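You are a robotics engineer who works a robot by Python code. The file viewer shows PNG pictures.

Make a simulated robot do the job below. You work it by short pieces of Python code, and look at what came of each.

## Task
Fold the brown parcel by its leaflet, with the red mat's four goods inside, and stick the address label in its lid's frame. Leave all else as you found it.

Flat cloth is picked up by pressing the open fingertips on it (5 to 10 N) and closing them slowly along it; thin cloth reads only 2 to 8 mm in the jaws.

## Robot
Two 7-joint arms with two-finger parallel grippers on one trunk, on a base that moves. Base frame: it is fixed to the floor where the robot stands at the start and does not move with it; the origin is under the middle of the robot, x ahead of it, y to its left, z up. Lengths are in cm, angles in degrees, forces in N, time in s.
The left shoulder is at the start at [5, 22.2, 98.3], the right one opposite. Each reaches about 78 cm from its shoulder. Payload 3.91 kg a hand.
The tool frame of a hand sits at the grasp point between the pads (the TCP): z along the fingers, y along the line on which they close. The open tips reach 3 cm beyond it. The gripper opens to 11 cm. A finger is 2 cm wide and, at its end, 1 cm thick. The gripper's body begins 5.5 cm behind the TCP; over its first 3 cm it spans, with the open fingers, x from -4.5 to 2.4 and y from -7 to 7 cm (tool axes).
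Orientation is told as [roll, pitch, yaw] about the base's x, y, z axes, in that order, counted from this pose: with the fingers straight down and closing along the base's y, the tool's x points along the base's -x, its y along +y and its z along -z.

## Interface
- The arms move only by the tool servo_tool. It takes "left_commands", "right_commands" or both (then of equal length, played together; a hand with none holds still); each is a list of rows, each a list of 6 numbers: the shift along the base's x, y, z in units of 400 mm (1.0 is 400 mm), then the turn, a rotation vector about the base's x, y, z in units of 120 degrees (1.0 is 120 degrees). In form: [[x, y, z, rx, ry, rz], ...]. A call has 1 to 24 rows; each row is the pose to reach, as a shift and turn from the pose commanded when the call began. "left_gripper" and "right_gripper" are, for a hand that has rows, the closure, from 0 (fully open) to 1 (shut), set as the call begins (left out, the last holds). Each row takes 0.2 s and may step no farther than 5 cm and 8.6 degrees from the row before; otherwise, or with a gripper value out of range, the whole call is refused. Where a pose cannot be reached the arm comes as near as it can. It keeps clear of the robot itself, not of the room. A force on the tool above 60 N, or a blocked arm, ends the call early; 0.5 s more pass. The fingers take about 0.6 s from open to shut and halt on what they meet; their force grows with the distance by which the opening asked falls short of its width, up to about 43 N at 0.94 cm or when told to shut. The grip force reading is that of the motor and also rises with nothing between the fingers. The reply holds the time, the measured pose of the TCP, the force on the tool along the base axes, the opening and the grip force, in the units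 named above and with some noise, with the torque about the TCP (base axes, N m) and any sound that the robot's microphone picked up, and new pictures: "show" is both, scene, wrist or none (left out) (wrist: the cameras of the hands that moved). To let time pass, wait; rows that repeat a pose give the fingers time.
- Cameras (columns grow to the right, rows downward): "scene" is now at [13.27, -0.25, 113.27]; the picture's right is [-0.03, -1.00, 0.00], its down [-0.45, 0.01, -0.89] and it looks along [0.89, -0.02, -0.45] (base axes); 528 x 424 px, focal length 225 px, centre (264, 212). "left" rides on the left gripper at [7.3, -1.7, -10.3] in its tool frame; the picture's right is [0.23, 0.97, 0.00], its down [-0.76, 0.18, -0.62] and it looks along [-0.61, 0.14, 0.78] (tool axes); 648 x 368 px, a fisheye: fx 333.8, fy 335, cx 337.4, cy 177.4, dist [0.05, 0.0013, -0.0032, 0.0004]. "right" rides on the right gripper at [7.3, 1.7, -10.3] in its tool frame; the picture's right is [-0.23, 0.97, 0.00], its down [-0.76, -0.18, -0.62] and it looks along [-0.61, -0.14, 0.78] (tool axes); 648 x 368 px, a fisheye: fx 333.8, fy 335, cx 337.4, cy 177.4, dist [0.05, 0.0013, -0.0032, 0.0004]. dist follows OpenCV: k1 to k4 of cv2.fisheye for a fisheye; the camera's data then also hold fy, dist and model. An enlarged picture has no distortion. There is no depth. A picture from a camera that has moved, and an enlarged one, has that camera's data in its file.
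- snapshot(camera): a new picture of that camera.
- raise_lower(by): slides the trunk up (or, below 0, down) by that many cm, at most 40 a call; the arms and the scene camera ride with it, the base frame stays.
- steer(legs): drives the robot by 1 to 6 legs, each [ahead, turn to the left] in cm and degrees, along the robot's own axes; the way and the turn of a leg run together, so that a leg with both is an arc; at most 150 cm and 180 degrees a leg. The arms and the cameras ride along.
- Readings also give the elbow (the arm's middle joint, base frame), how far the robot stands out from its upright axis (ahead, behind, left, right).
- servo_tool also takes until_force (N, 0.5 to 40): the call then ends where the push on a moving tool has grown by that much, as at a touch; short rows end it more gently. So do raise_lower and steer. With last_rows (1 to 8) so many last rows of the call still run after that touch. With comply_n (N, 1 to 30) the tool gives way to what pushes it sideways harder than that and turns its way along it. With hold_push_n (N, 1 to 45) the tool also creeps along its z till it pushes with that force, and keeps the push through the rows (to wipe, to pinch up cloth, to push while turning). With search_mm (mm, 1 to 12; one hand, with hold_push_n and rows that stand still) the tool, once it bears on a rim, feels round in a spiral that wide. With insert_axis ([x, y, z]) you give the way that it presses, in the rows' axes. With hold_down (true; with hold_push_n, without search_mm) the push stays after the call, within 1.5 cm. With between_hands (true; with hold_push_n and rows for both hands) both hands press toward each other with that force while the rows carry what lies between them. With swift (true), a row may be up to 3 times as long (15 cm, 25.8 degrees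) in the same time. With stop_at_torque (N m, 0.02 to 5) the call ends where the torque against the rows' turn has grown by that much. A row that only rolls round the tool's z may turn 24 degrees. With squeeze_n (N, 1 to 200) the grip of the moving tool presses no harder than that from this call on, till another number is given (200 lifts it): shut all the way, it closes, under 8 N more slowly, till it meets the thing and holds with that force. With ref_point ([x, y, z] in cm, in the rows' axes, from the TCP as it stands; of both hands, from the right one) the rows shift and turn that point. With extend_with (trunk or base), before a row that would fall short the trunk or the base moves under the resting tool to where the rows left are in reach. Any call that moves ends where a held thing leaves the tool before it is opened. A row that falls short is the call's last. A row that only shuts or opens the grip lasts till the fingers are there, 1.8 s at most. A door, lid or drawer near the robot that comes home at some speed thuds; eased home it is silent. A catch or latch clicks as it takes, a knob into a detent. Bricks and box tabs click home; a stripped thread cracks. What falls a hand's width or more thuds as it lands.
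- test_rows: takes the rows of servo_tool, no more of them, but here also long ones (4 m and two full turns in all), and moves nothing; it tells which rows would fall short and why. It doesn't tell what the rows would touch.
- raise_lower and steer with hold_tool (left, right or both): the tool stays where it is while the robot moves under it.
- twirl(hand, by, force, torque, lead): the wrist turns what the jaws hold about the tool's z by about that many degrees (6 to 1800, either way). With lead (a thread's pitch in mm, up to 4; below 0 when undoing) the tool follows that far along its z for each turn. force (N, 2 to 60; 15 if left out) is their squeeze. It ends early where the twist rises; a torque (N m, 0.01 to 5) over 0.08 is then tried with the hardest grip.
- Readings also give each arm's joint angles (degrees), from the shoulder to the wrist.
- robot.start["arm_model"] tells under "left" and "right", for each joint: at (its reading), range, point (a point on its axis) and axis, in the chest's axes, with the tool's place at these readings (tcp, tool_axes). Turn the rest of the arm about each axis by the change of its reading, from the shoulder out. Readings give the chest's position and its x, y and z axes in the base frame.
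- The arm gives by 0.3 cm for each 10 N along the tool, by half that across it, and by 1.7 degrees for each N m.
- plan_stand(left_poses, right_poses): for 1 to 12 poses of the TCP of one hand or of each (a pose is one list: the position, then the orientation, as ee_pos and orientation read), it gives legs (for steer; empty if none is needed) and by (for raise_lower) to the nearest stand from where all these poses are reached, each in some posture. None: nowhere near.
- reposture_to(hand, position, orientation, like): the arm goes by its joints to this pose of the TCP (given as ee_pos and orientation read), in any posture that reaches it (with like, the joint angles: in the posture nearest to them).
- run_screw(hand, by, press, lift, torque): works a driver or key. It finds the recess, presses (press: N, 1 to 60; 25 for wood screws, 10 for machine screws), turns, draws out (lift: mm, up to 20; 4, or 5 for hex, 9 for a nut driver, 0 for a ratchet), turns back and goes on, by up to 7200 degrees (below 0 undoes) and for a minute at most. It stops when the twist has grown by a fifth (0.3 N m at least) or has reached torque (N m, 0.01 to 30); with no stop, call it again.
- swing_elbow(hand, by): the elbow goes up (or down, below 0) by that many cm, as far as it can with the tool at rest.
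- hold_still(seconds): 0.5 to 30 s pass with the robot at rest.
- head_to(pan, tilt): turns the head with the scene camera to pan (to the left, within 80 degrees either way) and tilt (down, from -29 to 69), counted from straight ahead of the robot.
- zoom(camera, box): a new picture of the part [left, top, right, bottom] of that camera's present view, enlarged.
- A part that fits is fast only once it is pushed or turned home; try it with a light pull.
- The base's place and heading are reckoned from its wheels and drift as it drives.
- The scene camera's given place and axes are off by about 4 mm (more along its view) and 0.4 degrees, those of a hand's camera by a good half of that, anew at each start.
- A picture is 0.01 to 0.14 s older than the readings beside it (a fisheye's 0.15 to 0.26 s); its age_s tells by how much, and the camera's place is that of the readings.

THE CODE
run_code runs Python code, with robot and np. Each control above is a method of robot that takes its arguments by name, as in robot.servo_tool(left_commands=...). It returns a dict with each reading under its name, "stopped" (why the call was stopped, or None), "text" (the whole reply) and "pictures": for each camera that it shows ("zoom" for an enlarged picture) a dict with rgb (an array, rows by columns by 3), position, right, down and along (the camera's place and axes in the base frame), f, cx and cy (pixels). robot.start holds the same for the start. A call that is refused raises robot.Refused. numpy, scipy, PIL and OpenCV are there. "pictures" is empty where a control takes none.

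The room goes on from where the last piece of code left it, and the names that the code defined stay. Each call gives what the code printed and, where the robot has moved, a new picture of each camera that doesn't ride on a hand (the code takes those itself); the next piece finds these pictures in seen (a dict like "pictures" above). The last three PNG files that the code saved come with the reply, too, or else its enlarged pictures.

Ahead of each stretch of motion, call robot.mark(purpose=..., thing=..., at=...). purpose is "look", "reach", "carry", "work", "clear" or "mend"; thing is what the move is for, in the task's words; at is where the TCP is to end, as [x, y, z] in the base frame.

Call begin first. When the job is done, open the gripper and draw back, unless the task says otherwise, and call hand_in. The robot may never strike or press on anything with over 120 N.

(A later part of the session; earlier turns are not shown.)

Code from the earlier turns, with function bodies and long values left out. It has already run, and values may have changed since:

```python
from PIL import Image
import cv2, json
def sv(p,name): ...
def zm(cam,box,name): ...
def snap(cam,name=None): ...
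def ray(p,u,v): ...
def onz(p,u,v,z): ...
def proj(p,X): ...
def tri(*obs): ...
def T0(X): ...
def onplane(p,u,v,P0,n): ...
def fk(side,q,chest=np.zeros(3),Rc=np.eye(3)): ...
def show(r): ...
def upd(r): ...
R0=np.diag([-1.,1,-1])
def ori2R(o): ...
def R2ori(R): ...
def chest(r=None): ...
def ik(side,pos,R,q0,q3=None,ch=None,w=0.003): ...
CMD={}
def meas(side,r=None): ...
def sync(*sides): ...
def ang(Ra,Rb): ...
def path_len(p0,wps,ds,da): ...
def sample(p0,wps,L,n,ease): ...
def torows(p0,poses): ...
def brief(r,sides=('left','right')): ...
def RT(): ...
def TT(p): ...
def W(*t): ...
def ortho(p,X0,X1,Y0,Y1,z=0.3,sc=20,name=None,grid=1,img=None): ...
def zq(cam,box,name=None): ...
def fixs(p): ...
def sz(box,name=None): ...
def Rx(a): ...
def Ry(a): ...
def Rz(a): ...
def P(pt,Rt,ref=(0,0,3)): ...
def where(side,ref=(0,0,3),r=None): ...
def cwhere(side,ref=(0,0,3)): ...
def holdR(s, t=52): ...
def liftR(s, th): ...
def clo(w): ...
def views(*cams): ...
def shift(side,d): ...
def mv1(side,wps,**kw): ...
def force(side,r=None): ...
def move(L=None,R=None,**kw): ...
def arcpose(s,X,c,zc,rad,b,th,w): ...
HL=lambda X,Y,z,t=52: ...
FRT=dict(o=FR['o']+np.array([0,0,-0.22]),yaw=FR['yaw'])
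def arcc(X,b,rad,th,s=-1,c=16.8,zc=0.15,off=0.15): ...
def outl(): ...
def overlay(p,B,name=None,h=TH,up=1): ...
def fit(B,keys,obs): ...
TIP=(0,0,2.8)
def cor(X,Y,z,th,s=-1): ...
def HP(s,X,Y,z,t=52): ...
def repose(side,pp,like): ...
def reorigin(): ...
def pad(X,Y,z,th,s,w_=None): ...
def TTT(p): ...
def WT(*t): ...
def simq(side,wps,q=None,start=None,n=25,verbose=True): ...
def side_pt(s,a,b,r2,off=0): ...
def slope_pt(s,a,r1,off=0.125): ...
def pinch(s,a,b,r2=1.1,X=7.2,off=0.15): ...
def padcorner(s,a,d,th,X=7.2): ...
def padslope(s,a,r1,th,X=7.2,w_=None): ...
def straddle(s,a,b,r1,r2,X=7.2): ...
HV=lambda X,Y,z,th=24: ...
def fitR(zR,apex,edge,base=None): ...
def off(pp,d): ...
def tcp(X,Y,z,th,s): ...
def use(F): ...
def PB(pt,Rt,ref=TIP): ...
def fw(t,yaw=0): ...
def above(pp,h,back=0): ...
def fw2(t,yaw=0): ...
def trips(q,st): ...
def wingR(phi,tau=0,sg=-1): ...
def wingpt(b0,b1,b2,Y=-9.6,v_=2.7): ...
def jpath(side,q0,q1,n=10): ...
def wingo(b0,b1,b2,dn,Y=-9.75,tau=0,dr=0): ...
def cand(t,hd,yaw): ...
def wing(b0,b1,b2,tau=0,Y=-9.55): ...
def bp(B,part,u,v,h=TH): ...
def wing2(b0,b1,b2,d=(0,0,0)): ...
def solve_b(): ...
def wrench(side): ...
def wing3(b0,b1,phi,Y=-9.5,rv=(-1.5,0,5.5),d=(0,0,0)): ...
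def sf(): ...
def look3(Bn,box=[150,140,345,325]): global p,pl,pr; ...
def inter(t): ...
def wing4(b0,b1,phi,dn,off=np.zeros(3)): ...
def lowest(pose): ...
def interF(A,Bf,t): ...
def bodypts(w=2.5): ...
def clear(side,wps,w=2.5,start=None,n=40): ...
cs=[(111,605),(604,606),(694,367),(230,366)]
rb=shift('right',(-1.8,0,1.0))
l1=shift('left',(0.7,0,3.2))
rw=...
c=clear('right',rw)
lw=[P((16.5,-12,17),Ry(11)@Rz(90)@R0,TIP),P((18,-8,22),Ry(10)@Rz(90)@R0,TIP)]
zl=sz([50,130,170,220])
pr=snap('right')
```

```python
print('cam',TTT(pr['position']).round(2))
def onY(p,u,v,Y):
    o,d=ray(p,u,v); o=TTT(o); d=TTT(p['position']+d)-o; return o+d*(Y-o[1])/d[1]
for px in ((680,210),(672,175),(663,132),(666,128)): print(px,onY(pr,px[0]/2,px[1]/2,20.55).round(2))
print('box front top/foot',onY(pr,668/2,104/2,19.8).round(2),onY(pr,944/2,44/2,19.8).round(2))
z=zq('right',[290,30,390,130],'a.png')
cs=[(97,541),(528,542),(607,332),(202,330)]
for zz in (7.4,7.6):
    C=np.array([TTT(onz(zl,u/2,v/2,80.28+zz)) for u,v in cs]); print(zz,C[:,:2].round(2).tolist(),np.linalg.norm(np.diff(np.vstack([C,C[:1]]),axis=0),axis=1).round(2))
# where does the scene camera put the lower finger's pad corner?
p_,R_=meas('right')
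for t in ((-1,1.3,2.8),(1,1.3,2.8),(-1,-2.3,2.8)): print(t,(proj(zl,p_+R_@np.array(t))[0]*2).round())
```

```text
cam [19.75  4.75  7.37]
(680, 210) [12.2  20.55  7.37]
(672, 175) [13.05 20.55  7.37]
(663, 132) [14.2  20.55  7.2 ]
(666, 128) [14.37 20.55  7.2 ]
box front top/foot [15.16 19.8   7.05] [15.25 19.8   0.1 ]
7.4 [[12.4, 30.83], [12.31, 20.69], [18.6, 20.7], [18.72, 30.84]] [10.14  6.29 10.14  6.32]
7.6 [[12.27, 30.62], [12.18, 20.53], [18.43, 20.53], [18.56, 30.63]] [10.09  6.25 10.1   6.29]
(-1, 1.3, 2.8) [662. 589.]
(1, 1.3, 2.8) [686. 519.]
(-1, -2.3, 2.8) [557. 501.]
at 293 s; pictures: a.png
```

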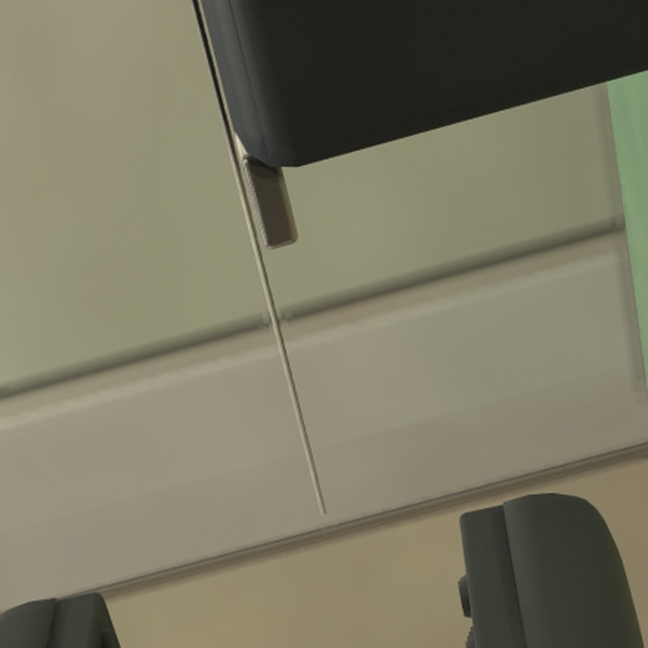

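```python
RL=Rx(-1)@wingR(180)
g=P((12.75,22.5,7.3),RL,TIP)
wps=[P((12.7,20.0,7.45),Rx(-3.5)@wingR(180),TIP),g]
move(R=wps,test=True); simq('right',wps)
robot.mark(purpose='reach',thing="address label",at=list(map(float,g[0])))
r=move(R=wps,n=6,hold=2); print(where('right',TIP),(RT().T@meas('right')[1]).round(3))
pr=snap('right'); z=zq('right',[280,30,400,150],'a.png')
zl=sz([50,130,170,220],'b.png')
```

```text
every row is in reach
right q [ 28. -20. -51.  51. -73.  39.  -9.] elbow(T) [ -5. -21.  13.] outermost [ -4. -27.  11.] min z 11.4 handle 67.1 err 0.0 0.0
t 294.6 stopped: None
  right T [12.65 19.82  7.3 ] ori [-88.8, 0.0, 170.2] F [0.7 0.2 0.7] M [-0.01, 0.01, 0.0] w 2.59 g 0.1 elb [ -5. -21.  13.] q [ 30. -19. -54.  51. -70.  38.  -9.]
  >> right joints allow a turn about the tool's z of: [240.0, -20.0]
  >> stops so far: 1, the hardest at 84 N
[12.64 22.62  7.24] [[ 1.    0.   -0.  ]
 [ 0.   -0.02  1.  ]
 [-0.   -1.   -0.02]]
at 295 s; pictures: scene, a.png, b.png
```

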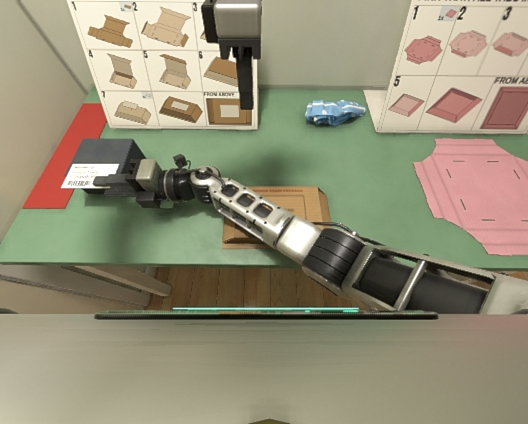

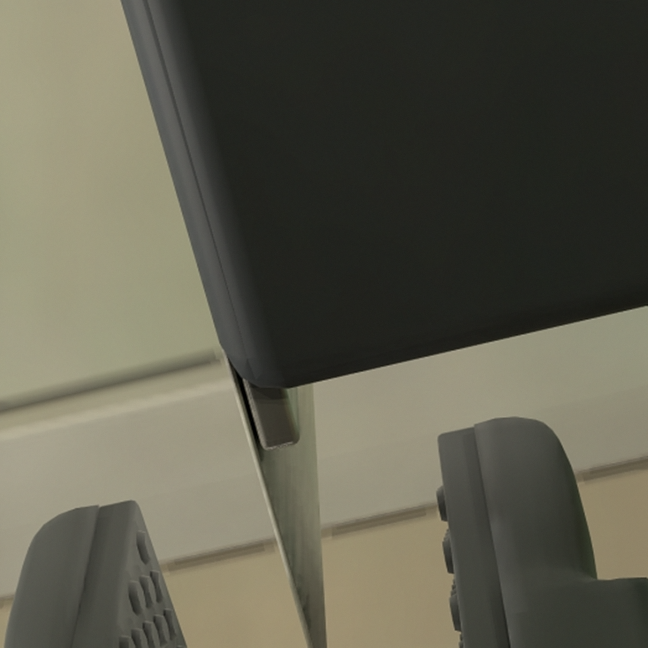

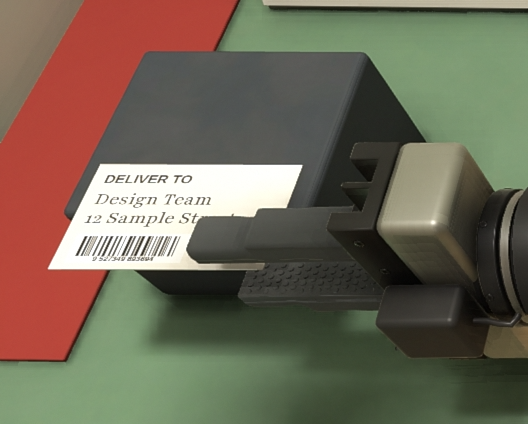

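```python
g=shift('right',(0.1,0,0.1))
robot.mark(purpose='reach',thing="address label",at=list(map(float,g[0])))
r=move(R=g,right_gripper=1,squeeze_n=200,n=1,hold=4); print(where('right',TIP))
zl0=sz([50,130,170,220],'a.png')
pull=shift('right',(-1.0,0,0.15))
robot.mark(purpose='work',thing="address label (draw it off the dispenser)",at=list(map(float,shift('right',(-4.5,0,0.8))[0])))
r=move(R=pull,n=5,ease=False,hold=1); print(where('right',TIP))
zl=sz([50,130,170,220],'b.png'); z=zq('right',[280,30,400,150],'c.png')
```

```text
t 296.2 stopped: None
  right T [12.7  19.76  7.32] ori [-88.6, 0.0, 170.1] F [-3.1 -1.  -0.2] M [-0.11, 0.09, -0.08] w 0.0 g 41.8 elb [ -5. -22.  13.] q [ 30. -19. -54.  51. -71.  37.  -8.]
  >> right joints allow a turn about the tool's z of: [240.0, -20.0]
  >> stops so far: 1, the hardest at 84 N
[12.7  22.56  7.25]
t 298.2 stopped: None
  right T [11.82 19.67  7.5 ] ori [-88.8, 0.0, 170.3] F [ 0.7  0.3 -0.8] M [-0.01, 0.02, -0.01] w 0.0 g 41.6 elb [ -5. -23.  13.] q [ 29. -18. -56.  54. -69.  35.  -8.]
  >> right joints allow a turn about the tool's z of: [240.0, -10.0]
  >> stops so far: 1, the hardest at 84 N
[11.81 22.47  7.44]
at 298 s; pictures: scene, a.png, b.png, c.png
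```

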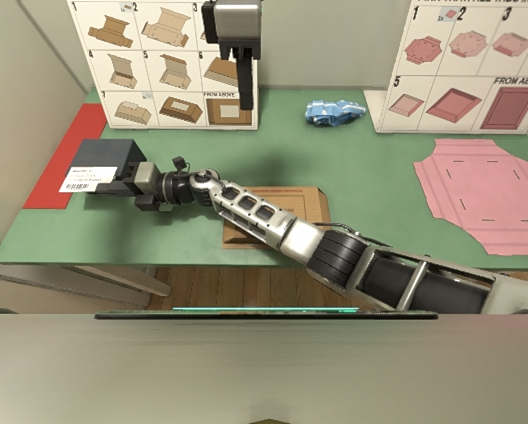

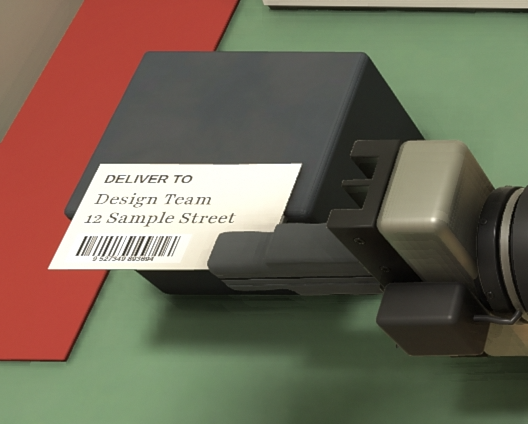

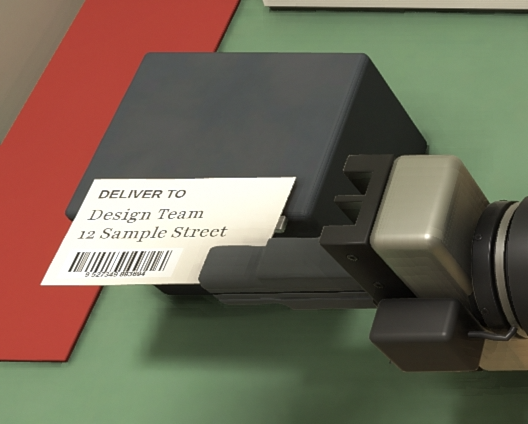

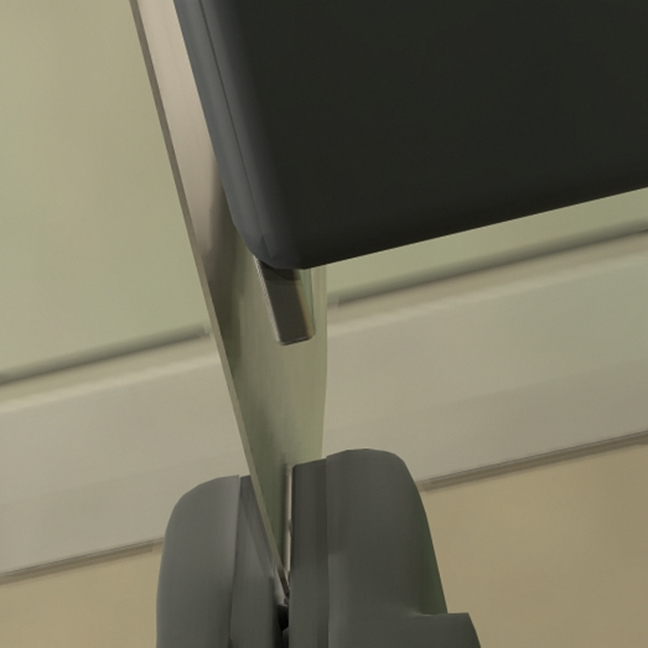

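```python
RL=Rx(-15)@wingR(180)
rw=[P((9.5,20.5,9.3),Rx(-4)@wingR(180),TIP),P((8,8,10.8),Rx(-12)@wingR(180),TIP),P((6.6,-10,10),RL,TIP),P((6.25,-16.8,7.7),RL,TIP)]
c=clear('right',rw,w=0); print(c[0].min(),c[1].min(),c[2].min()); simq('right',rw)
RPIN=Rx(-8)@Rz(90)@R0; print(RPIN.round(2))
lw=[P((16.5,-8,19),Ry(7)@Rx(-3)@Rz(90)@R0,TIP),P((13,-8.5,13),RPIN,TIP)]
move(L=lw,R=rw,test=True); simq('left',lw+[P((8.8,-10.8,4),RPIN,TIP)])
robot.mark(purpose='carry',thing="address label",at=list(map(float,P((6.25,-17,6.1),RL,TIP)[0])))
r=move(L=lw,R=rw,hold=2); print(where('right',TIP),where('left',TIP))
def up2(p,name): Image.fromarray(cv2.resize(np.ascontiguousarray(p['rgb']),None,fx=2,fy=2,interpolation=cv2.INTER_CUBIC)).save(name)
p=sz([230,175,330,255]); up2(p,'a.png')
pr=snap('right'); up2(pr,'b.png'); pl=snap('left'); up2(pl,'c.png')
```

```text
1.7 3.0 2.6
right q [ 14.  57. -48. 115. -53.  43.   1.] elbow(T) [-14. -57.  20.] outermost [-14. -57.  20.] min z 11.7 handle 70.4 err 0.0 0.0
[[-0.   -1.    0.  ]
 [-0.99  0.   -0.14]
 [ 0.14 -0.   -0.99]]
every row is in reach
left q [  90.   19. -112.  113. -100.   62.    6.] elbow(T) [10. 19. 36.] outermost [ 8. 22. 40.] min z 35.6 handle 33.1 err 0.0 0.0
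t 301.8 stopped: None
  left T [12.92 -8.1  15.97] ori [0.0, 7.9, 80.2] F [-0.1  0.7  0.3] M [0.0, -0.04, 0.01] w 0.0 g 33.0 elb [ 8. 22. 41.] q [ 100.   25. -104.  111.  -84.   70.   -5.]
  right T [  6.24 -19.36   8.41] ori [-75.2, -0.1, 169.8] F [-0.1  0.5 -0.5] M [0.03, -0.02, -0.02] w 0.0 g 42.0 elb [-14. -58.  21.] q [ 17.  59. -52. 115. -50.  41.  -1.]
  >> left joints allow a turn about the tool's z of: [160.0, -180.0]
  >> right joints allow a turn about the tool's z of: [240.0, -180.0]
  >> stops so far: 1, the hardest at 84 N
[  6.24 -16.65   7.69] [12.93 -8.49 13.2 ]
at 302 s; pictures: scene, a.png, b.png, c.png
```

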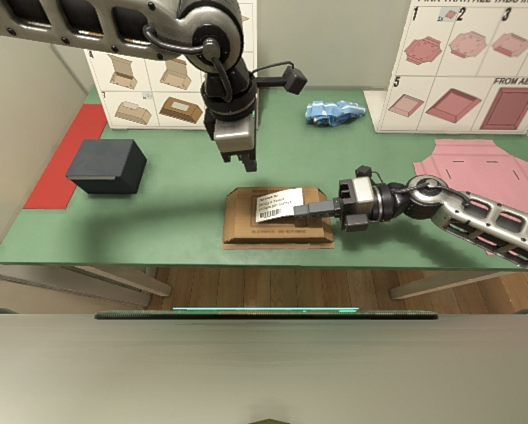

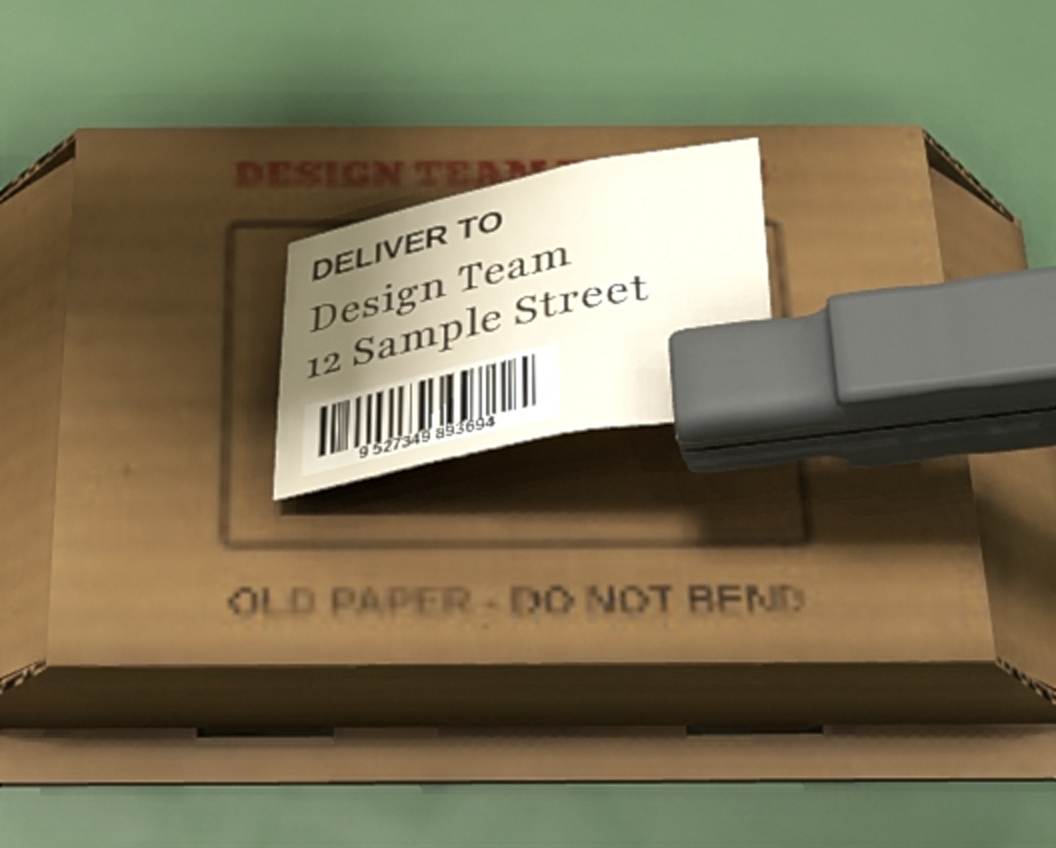

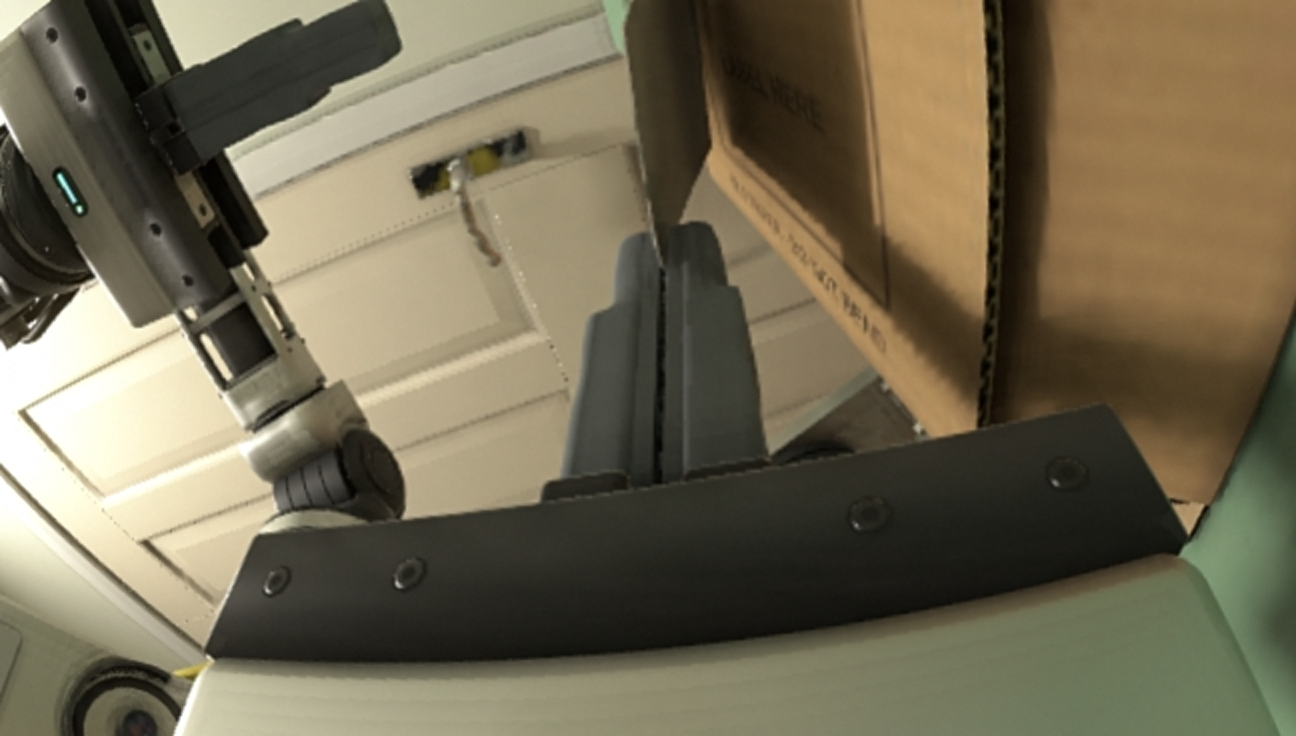

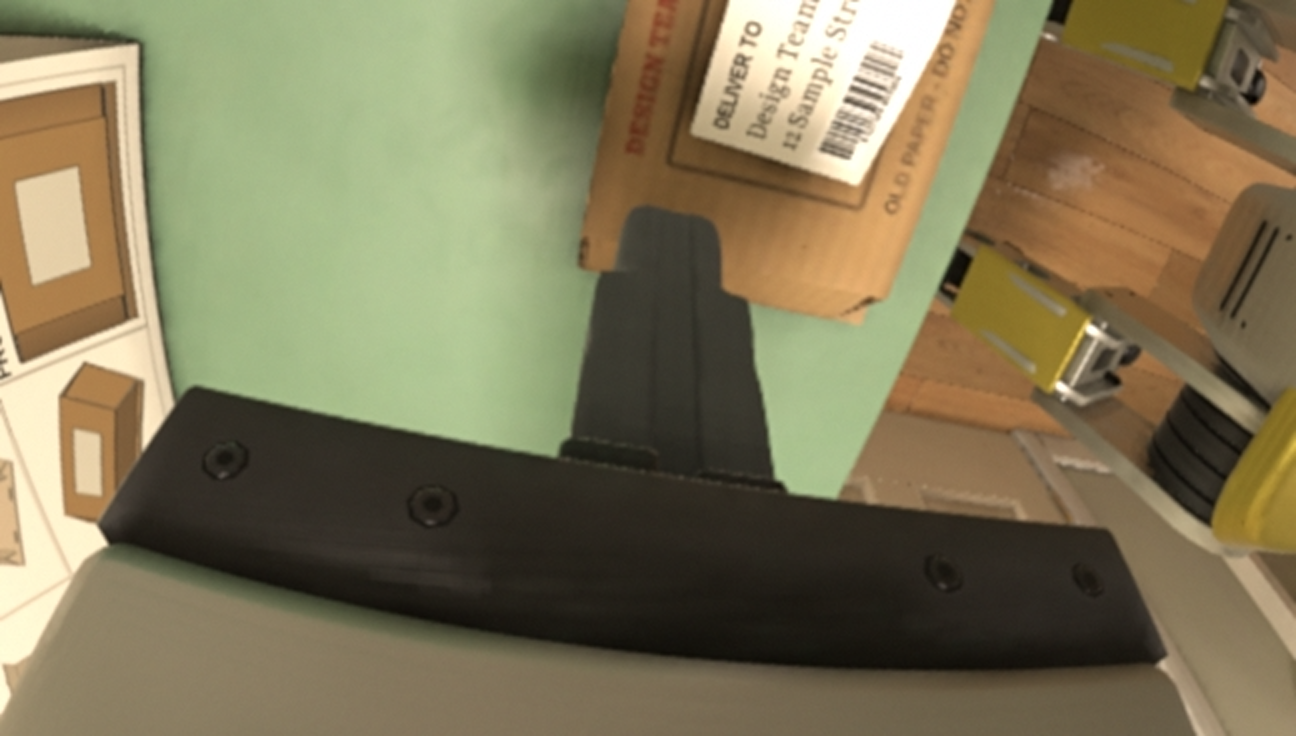

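```python
ZL=4.0
fs=[(230,223),(224,544),(806,542),(776,223)]
Fs=np.array([TTT(onz(p,u/2,v/2,80.28+ZL)) for u,v in fs]); print('frame scene',Fs[:,:2].round(2).tolist(),Fs.mean(0).round(2))
zlft=zq('left',[300,0,500,130],'a.png')
Fl=np.array([TTT(onz(pl,u/2,v/2,80.28+ZL)) for u,v in ((669,162),(863,208))]); print('frame left',Fl[:,:2].round(2).tolist())
dl=(Fs[:2]-Fl).mean(0); print('left->scene',dl.round(2))
def tri2(o1,d1,o2,d2):
    A=np.stack([d1,-d2],1); t=np.linalg.lstsq(A,o2-o1,rcond=None)[0]; a,b=o1+t[0]*d1,o2+t[1]*d2; return (a+b)/2,np.linalg.norm(a-b)
for nm,s_,l_ in (('far back',(288,243),(691,135)),('far front',(274,499),(858,185))):
    o1,d1=ray(p,s_[0]/2,s_[1]/2); o2,d2=ray(pl,l_[0]/2,l_[1]/2)
    q,e=tri2(o1,d1,o2+RT()@dl,d2); print(nm,TTT(q).round(2),round(e,2))
o1,d1=ray(p,274/2,499/2); o2,d2=ray(pr,712/2,148/2); q,e=tri2(o1,d1,o2,d2); print('far front, right cam',TTT(q).round(2),round(e,2))
# the gripped strip lies in the pads' plane
p_,R_=meas('right')
def onpad(pic,u,v):
    o,d=ray(pic,u,v); n=R_[:,1]; return o+d*((p_-o)@n)/(d@n)
for nm,px in (('near back',(758,138)),('kink back',(596,158)),('kink front',(596,428)),('right edge at finger',(772,316)),('front edge at finger',(672,422))):
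    q=onpad(p,px[0]/2,px[1]/2); print(nm,TTT(q).round(2),(R_.T@(q-p_)).round(2))
z=zq('right',[290,0,410,140],'b.png')
```

```text
frame scene [[12.48, -8.43], [5.13, -8.46], [5.11, -19.8], [12.42, -19.86]] [  8.78 -14.14   4.  ]
frame left [[12.74, -8.27], [5.37, -8.31]]
left->scene [-0.25 -0.16  0.  ]
far back [11.96 -9.6   4.07] 0.11
far front [ 5.82 -9.41  4.59] 0.07
far front, right cam [ 5.63 -9.5   4.7 ] 0.25
near back [ 11.69 -18.79   8.25] [5.45 0.   0.6 ]
kink back [ 11.78 -15.75   7.44] [5.54 0.   3.75]
kink front [  5.9  -15.45   7.38] [-0.35 -0.    4.04]
right edge at finger [  7.76 -18.72   8.24] [1.52 0.   0.66]
front edge at finger [  5.83 -16.8    7.74] [-0.41 -0.    2.64]
at 302 s; pictures: a.png, b.png
```

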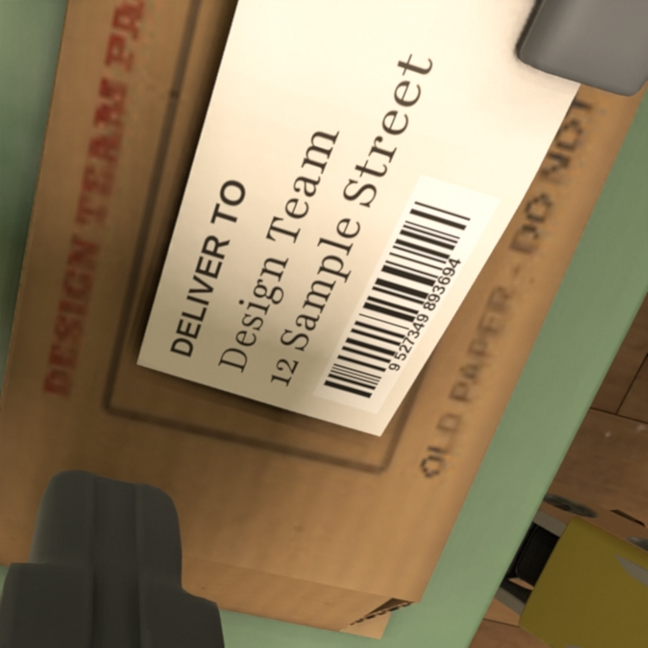

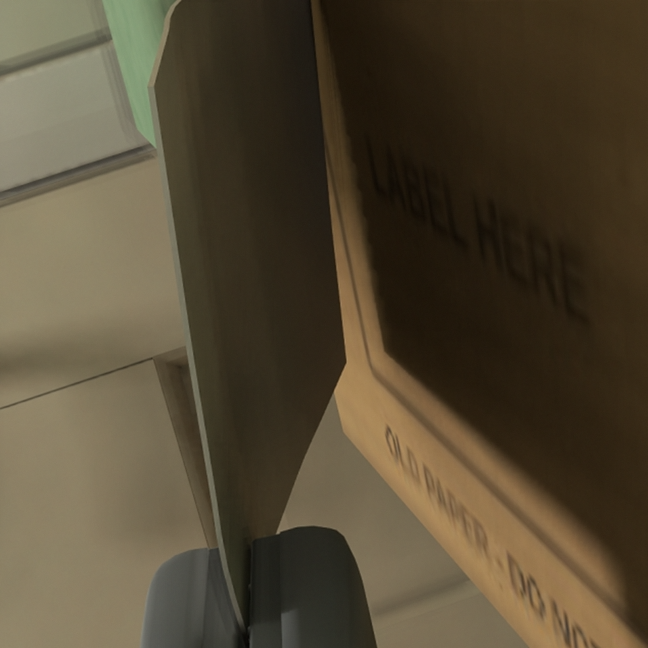

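```python
RL2=Ry(-4.5)@Rx(-15)@wingR(180)
rw=[P((6.2,-16.45,7.55),RL2,TIP),P((6.2,-16.45,7.1),RL2,TIP),P((6.2,-16.75,6.3),RL2,TIP),P((6.2,-16.92,5.65),RL2,TIP)]
print(clear('right',rw,w=0)[:,-1])
lw=[P((10.5,-10,8.5),RPIN,TIP)]
robot.mark(purpose='carry',thing="address label",at=list(map(float,rw[-1][0])))
r=move(L=lw,R=rw,n=8,hold=2); print(where('right',TIP),where('left',TIP))
p=sz([230,175,330,255]); up2(p,'a.png')
pr=snap('right'); z=zq('right',[290,0,410,140],'b.png'); pl=snap('left'); up2(pl,'c.png')
```

```text
[ 0.6 37.2  2.1]
t 304.0 stopped: None
  left T [10.26 -9.65 11.31] ori [0.0, 7.9, 80.2] F [ 0.5 -0.7 -0.1] M [0.0, -0.01, 0.02] w 0.0 g 33.1 elb [ 9. 21. 39.] q [  95.   22. -108.  113.  -92.   66.    2.]
  right T [  6.18 -19.6    6.4 ] ori [-75.2, 4.3, 169.8] F [ 0.5 -0.8 -0.5] M [0.0, 0.0, 0.02] w 0.0 g 42.5 elb [-14. -57.  20.] q [ 14.  57. -50. 112. -50.  41.  -9.]
  >> left joints allow a turn about the tool's z of: [170.0, -170.0]
  >> right joints allow a turn about the tool's z of: [250.0, -180.0]
  >> stops so far: 1, the hardest at 84 N
[  6.24 -16.89   5.69] [ 10.26 -10.03   8.54]
at 304 s; pictures: scene, a.png, b.png, c.png
```

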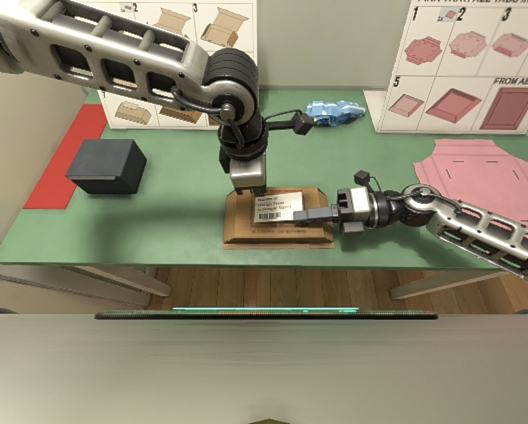

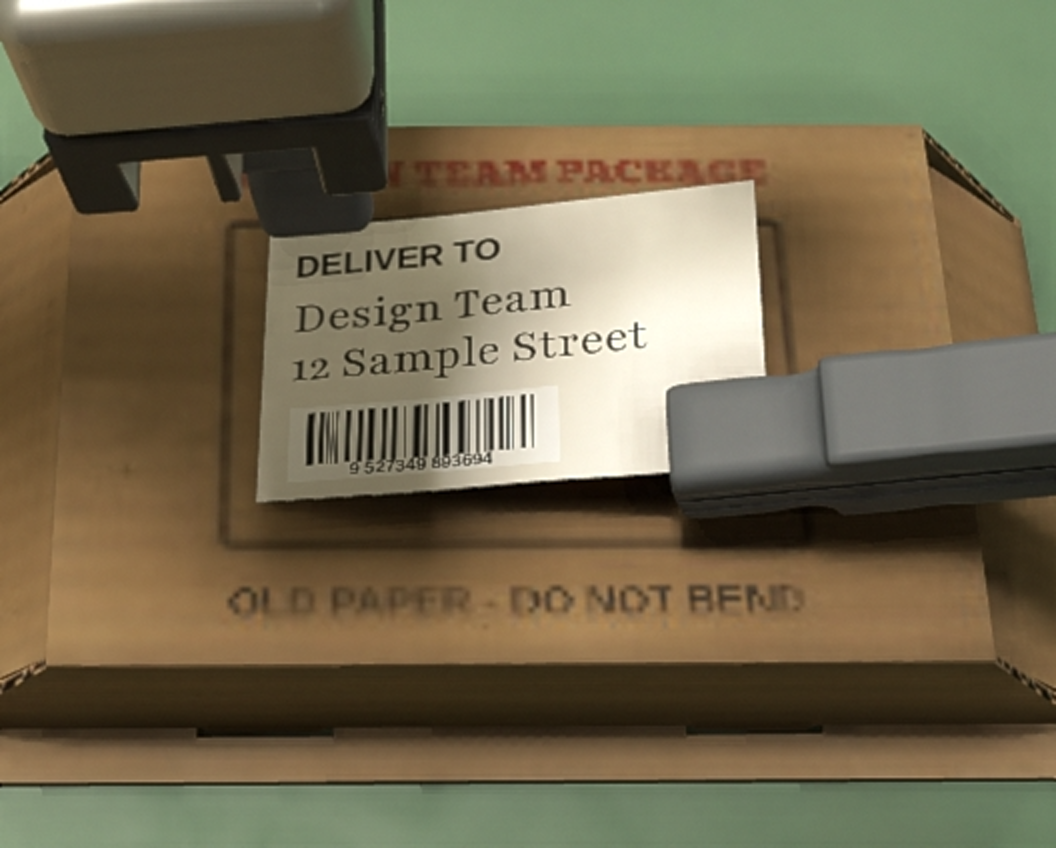

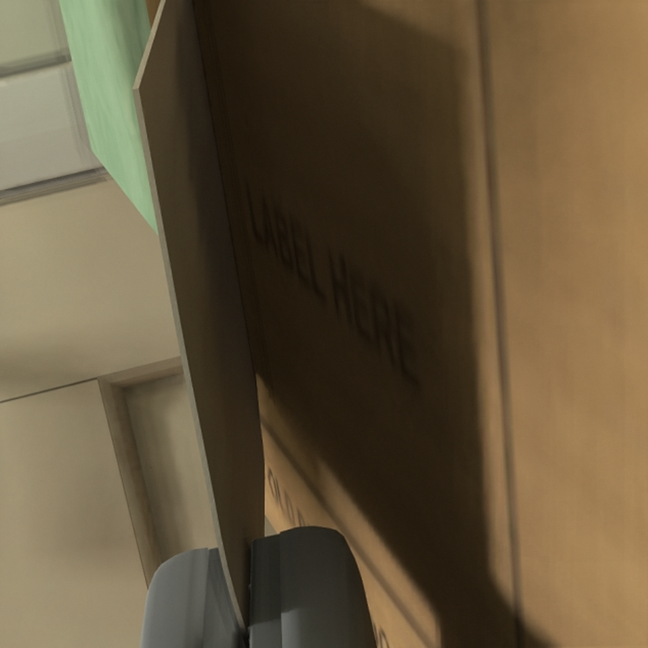

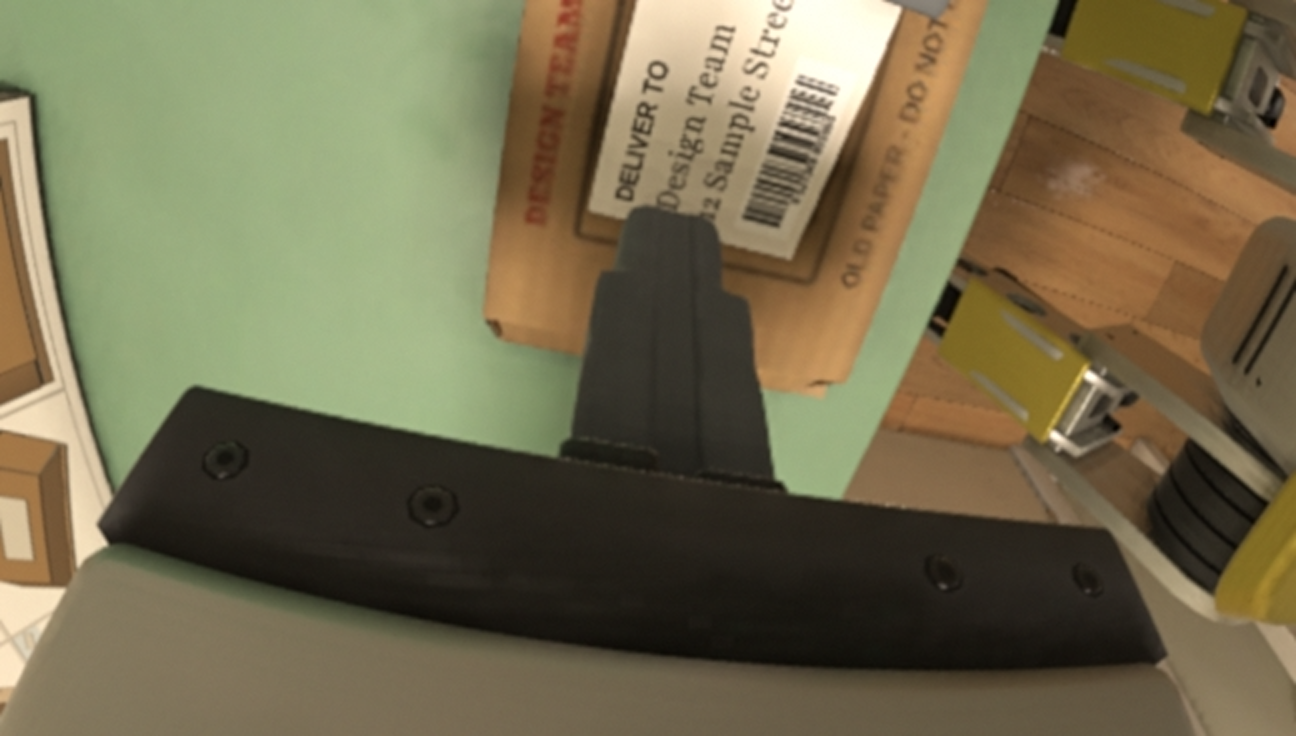

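```python
def lid(pic,pts,z=4.03,k=2): return np.array([TTT(onz(pic,u/k,v/k,80.28+z))[:2] for u,v in pts]).round(2).tolist()
print('scene frame',lid(p,[(230,223),(224,545),(806,543),(776,223)],4.0),'label',lid(p,[(271,237),(256,502)]))
zl=zq('left',[270,60,440,170],'a.png')
print('left frame',lid(pl,[(577,237),(815,281)],4.0),'label',lid(pl,[(588,211),(793,260)]))
p_,R_=meas('right')
for nm,px in (('near back',(753,180)),('right edge at finger',(766,375)),('front edge at finger',(668,473))):
    q=onpad(p,px[0]/2,px[1]/2); print(nm,TTT(q).round(2))
```

```text
scene frame [[12.48, -8.44], [5.11, -8.47], [5.08, -19.81], [12.42, -19.86]] label [[12.12, -9.3], [6.01, -9.08]]
left frame [[12.77, -8.12], [5.43, -8.31]] label [[12.59, -8.99], [6.33, -8.82]]
near back [ 11.78 -18.94   6.64]
right edge at finger [  7.56 -18.89   6.31]
front edge at finger [  5.8  -16.97   5.67]
at 304 s; pictures: a.png
```

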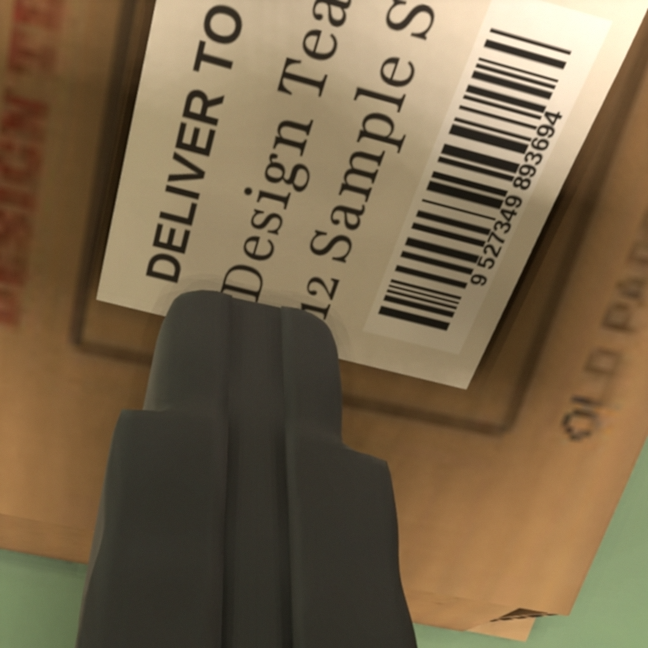

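```python
RL3=Rz(2.0)@RL2
g=P((6.1,-16.92,5.65),RL3,TIP)
robot.mark(purpose='carry',thing="address label",at=list(map(float,g[0])))
r=move(L=P((9.6,-10.4,6.3),RPIN,TIP),R=g,n=4,hold=2); print(where('right',TIP),where('left',TIP))
p=sz([230,175,330,255]); up2(p,'a.png')
pl=snap('left'); up2(pl,'c.png')
```

```text
t 305.3 stopped: None
  left T [  9.44 -10.     9.37] ori [0.0, 7.9, 80.2] F [-0.5  0.3 -0.3] M [-0.03, 0.01, -0.01] w 0.0 g 33.4 elb [ 9. 20. 38.] q [  94.   20. -111.  114.  -96.   63.    5.]
  right T [  6.12 -19.58   6.35] ori [-75.0, 4.4, 172.0] F [-0.  -0.9 -0.4] M [0.02, -0.02, 0.01] w 0.0 g 41.9 elb [-14. -57.  20.] q [ 15.  56. -51. 111. -51.  44.  -9.]
  >> left joints allow a turn about the tool's z of: [170.0, -170.0]
  >> right joints allow a turn about the tool's z of: [250.0, -180.0]
  >> stops so far: 1, the hardest at 84 N
[  6.08 -16.87   5.63] [  9.44 -10.38   6.6 ]
at 305 s; pictures: scene, a.png, c.png
```

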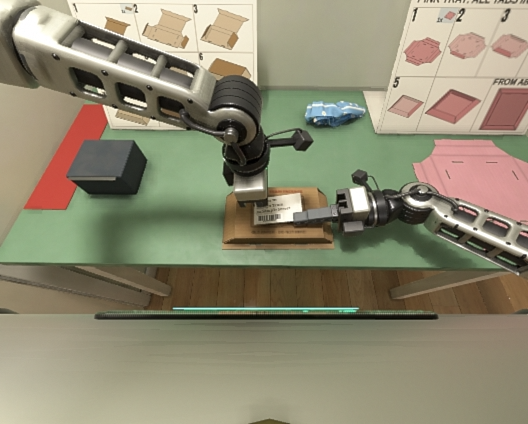

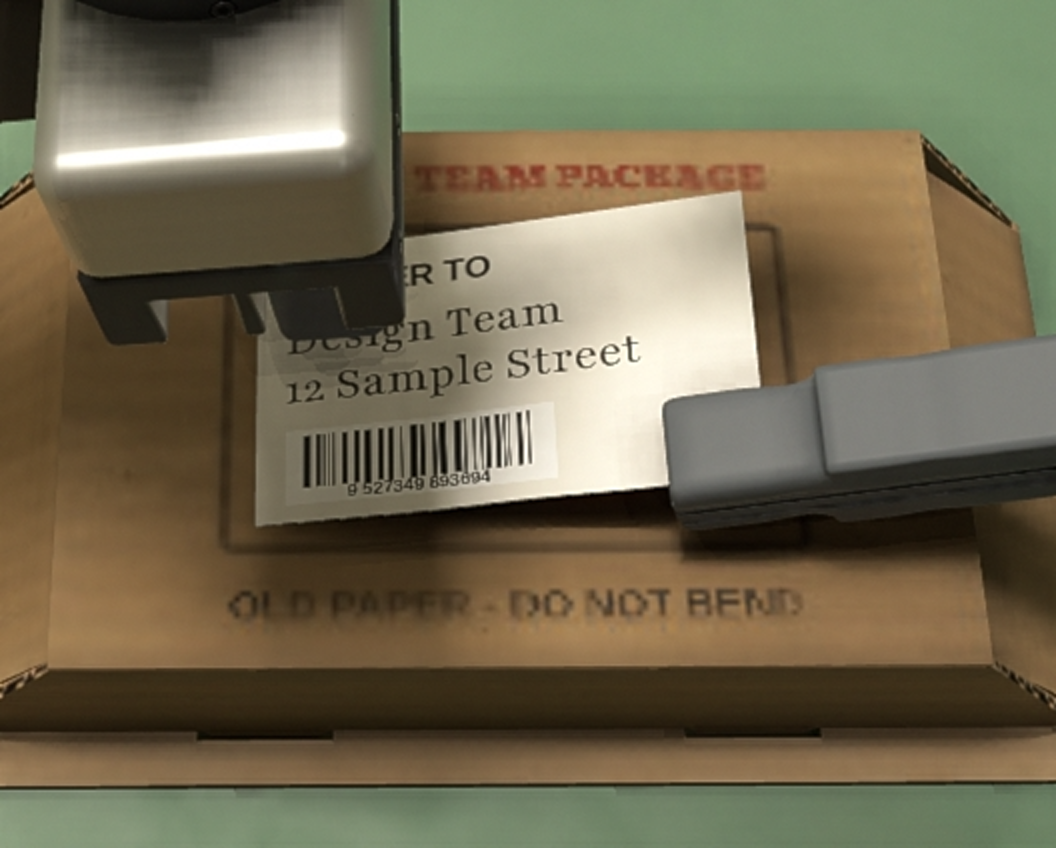

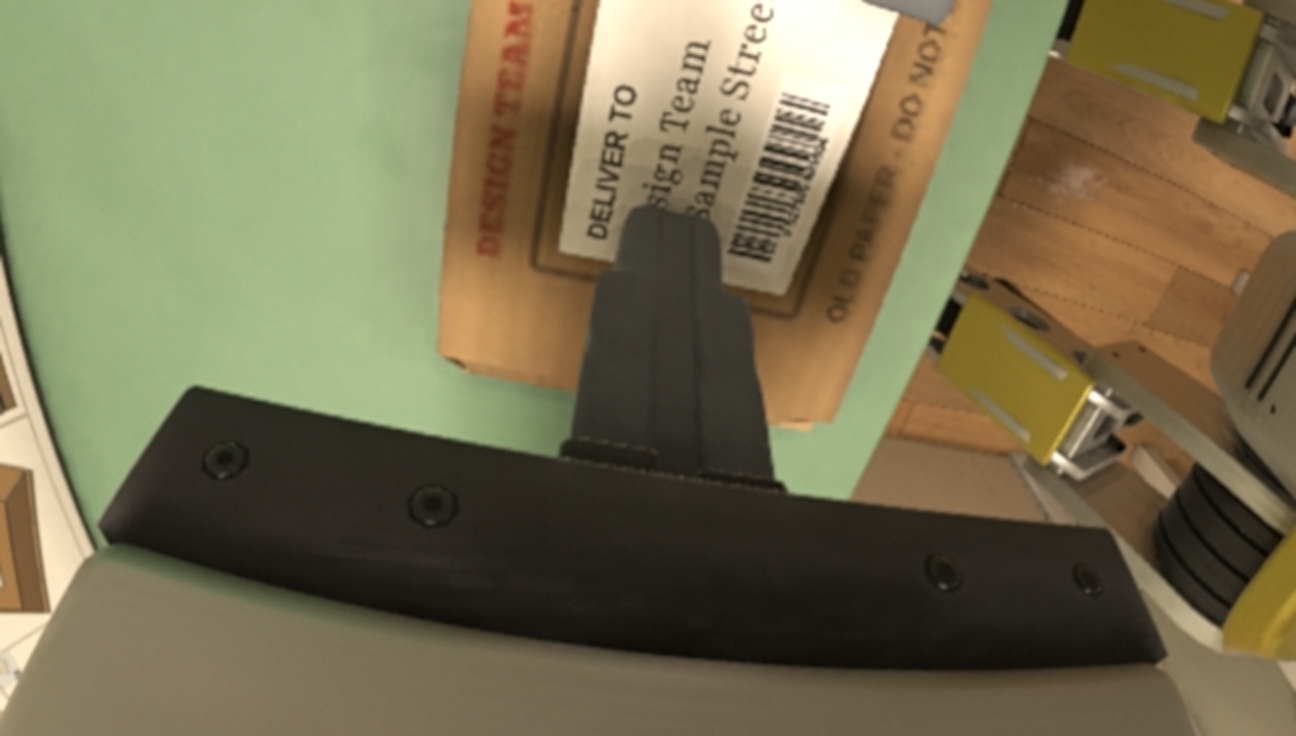

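```python
RV=Rz(90)@R0
lp=[P((9.2,-10.25,4.7),RV,TIP),P((9.15,-10.25,3.3),RV,TIP)]
robot.mark(purpose='work',thing="address label (press it on)",at=list(map(float,lp[-1][0])))
r=move(L=lp,n=6,hold=3); print(where('right',TIP),where('left',TIP),force('left'),force('right'))
p=sz([230,175,330,255]); up2(p,'a.png')
pl=snap('left'); up2(pl,'c.png'); z=zq('right',[290,0,410,140],'b.png')
```

```text
t 307.2 stopped: None
  left T [  9.05 -10.2    6.94] ori [-0.3, 0.0, 80.2] F [ 0.2  2.5 13.2] M [0.04, -0.02, 0.03] w 0.0 g 33.3 elb [10. 16. 37.] q [  92.   13. -113.  109.  -96.   68.    7.]
  >> left joints allow a turn about the tool's z of: [180.0, -170.0]
  >> stops so far: 1, the hardest at 84 N
[  6.   -16.95   5.65] [  9.06 -10.2    4.14] [ 0.17  2.47 13.2 ] [ 0.54  1.52 -0.8 ]
at 307 s; pictures: scene, a.png, c.png, b.png
```

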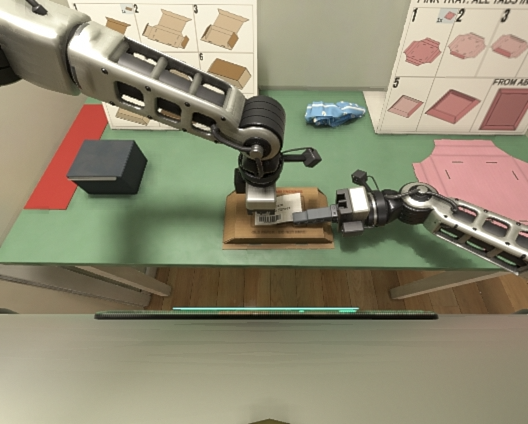

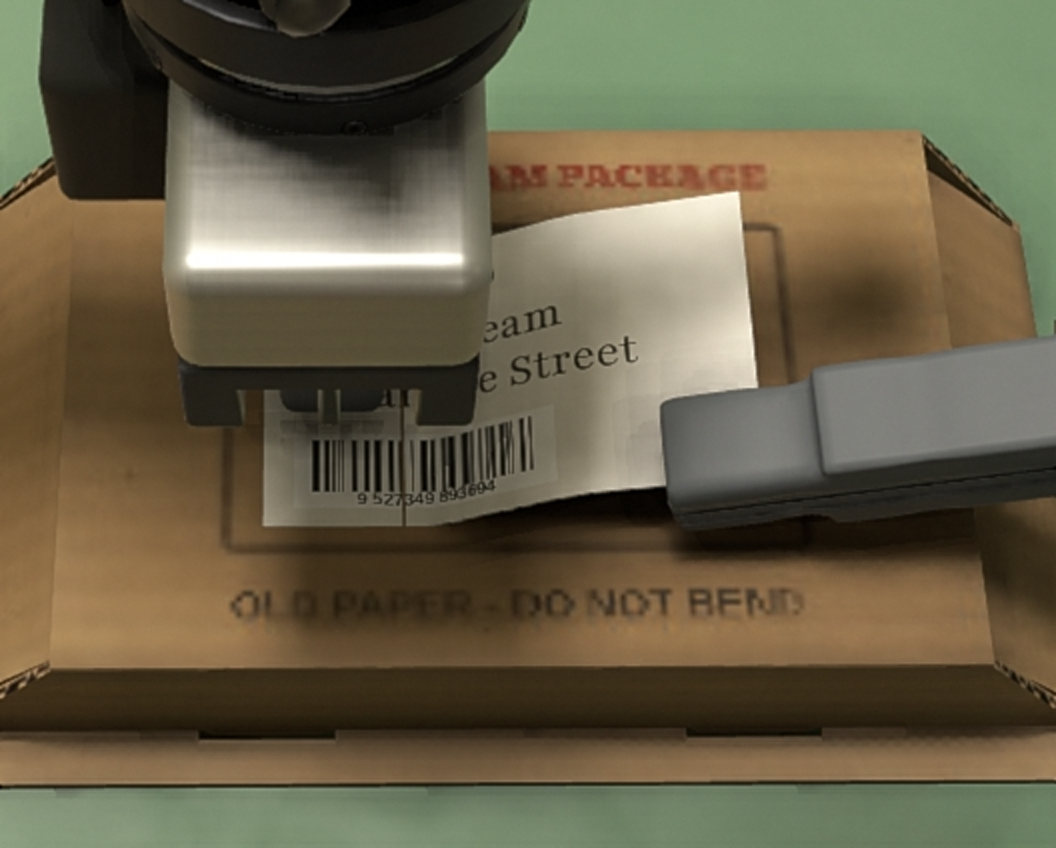

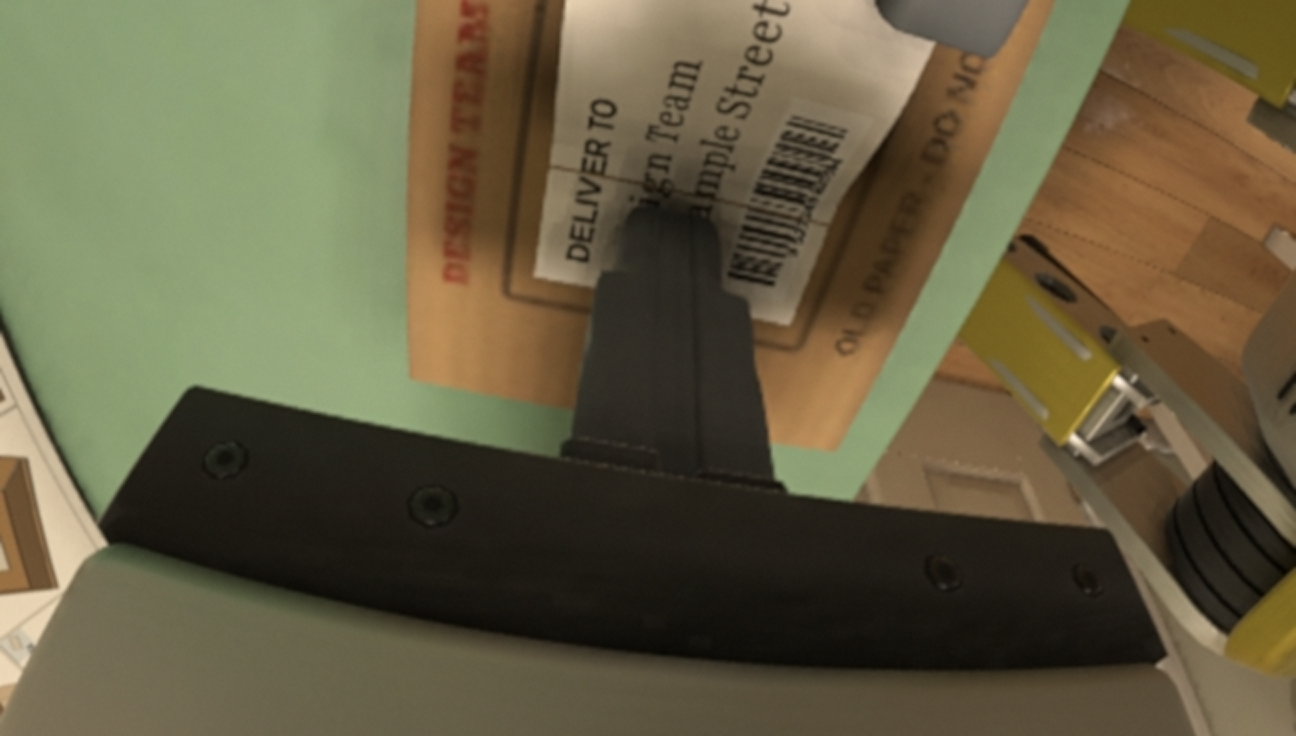

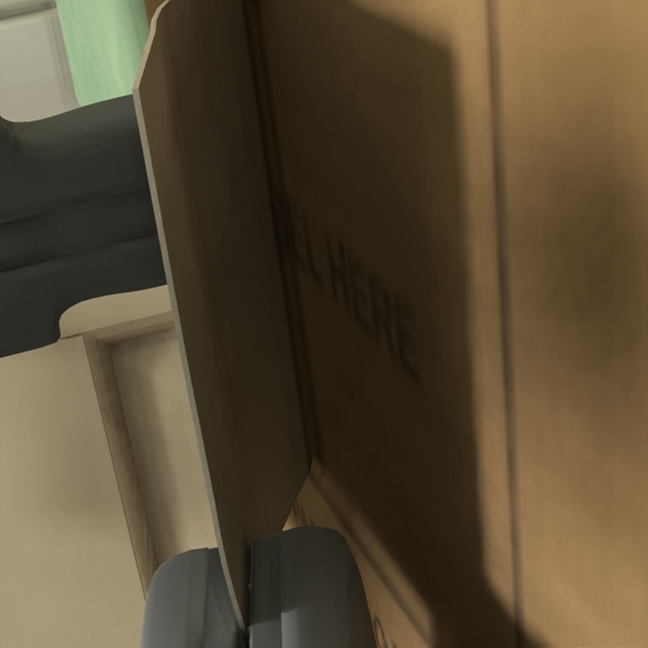

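```python
r1=shift('right',(0,0.1,0.05)); r2=shift('right',(0,-3.6,0.25))
robot.mark(purpose='clear',thing="address label",at=list(map(float,r2[0])))
r=move(R=r1,right_gripper=clo(0.9),n=1,hold=2,quiet=True); print(force('left'),force('right'))
r=move(R=r2,n=5,hold=2); print(where('right',TIP),where('left',TIP),force('left'),force('right'))
p=sz([230,175,330,255]); up2(p,'a.png')
pl=snap('left'); up2(pl,'c.png'); z=zq('right',[290,0,410,140],'b.png')
```

```text
[ 0.32  2.19 11.9 ] [0.62 0.52 0.3 ]
t 310.0 stopped: None
  right T [  6.17 -23.34   6.72] ori [-75.0, 4.5, 171.9] F [ 0.5  0.1 -0.5] M [0.0, 0.0, 0.02] w 0.97 g 0.1 elb [-15. -58.  21.] q [ 11.  61. -47. 110. -45.  48. -14.]
  >> right joints allow a turn about the tool's z of: [240.0, -170.0]
  >> stops so far: 1, the hardest at 84 N
[  6.13 -20.63   6.  ] [  9.06 -10.2    4.14] [-0.58  2.74 12.2 ] [ 0.49  0.09 -0.5 ]
at 310 s; pictures: scene, a.png, c.png, b.png
```

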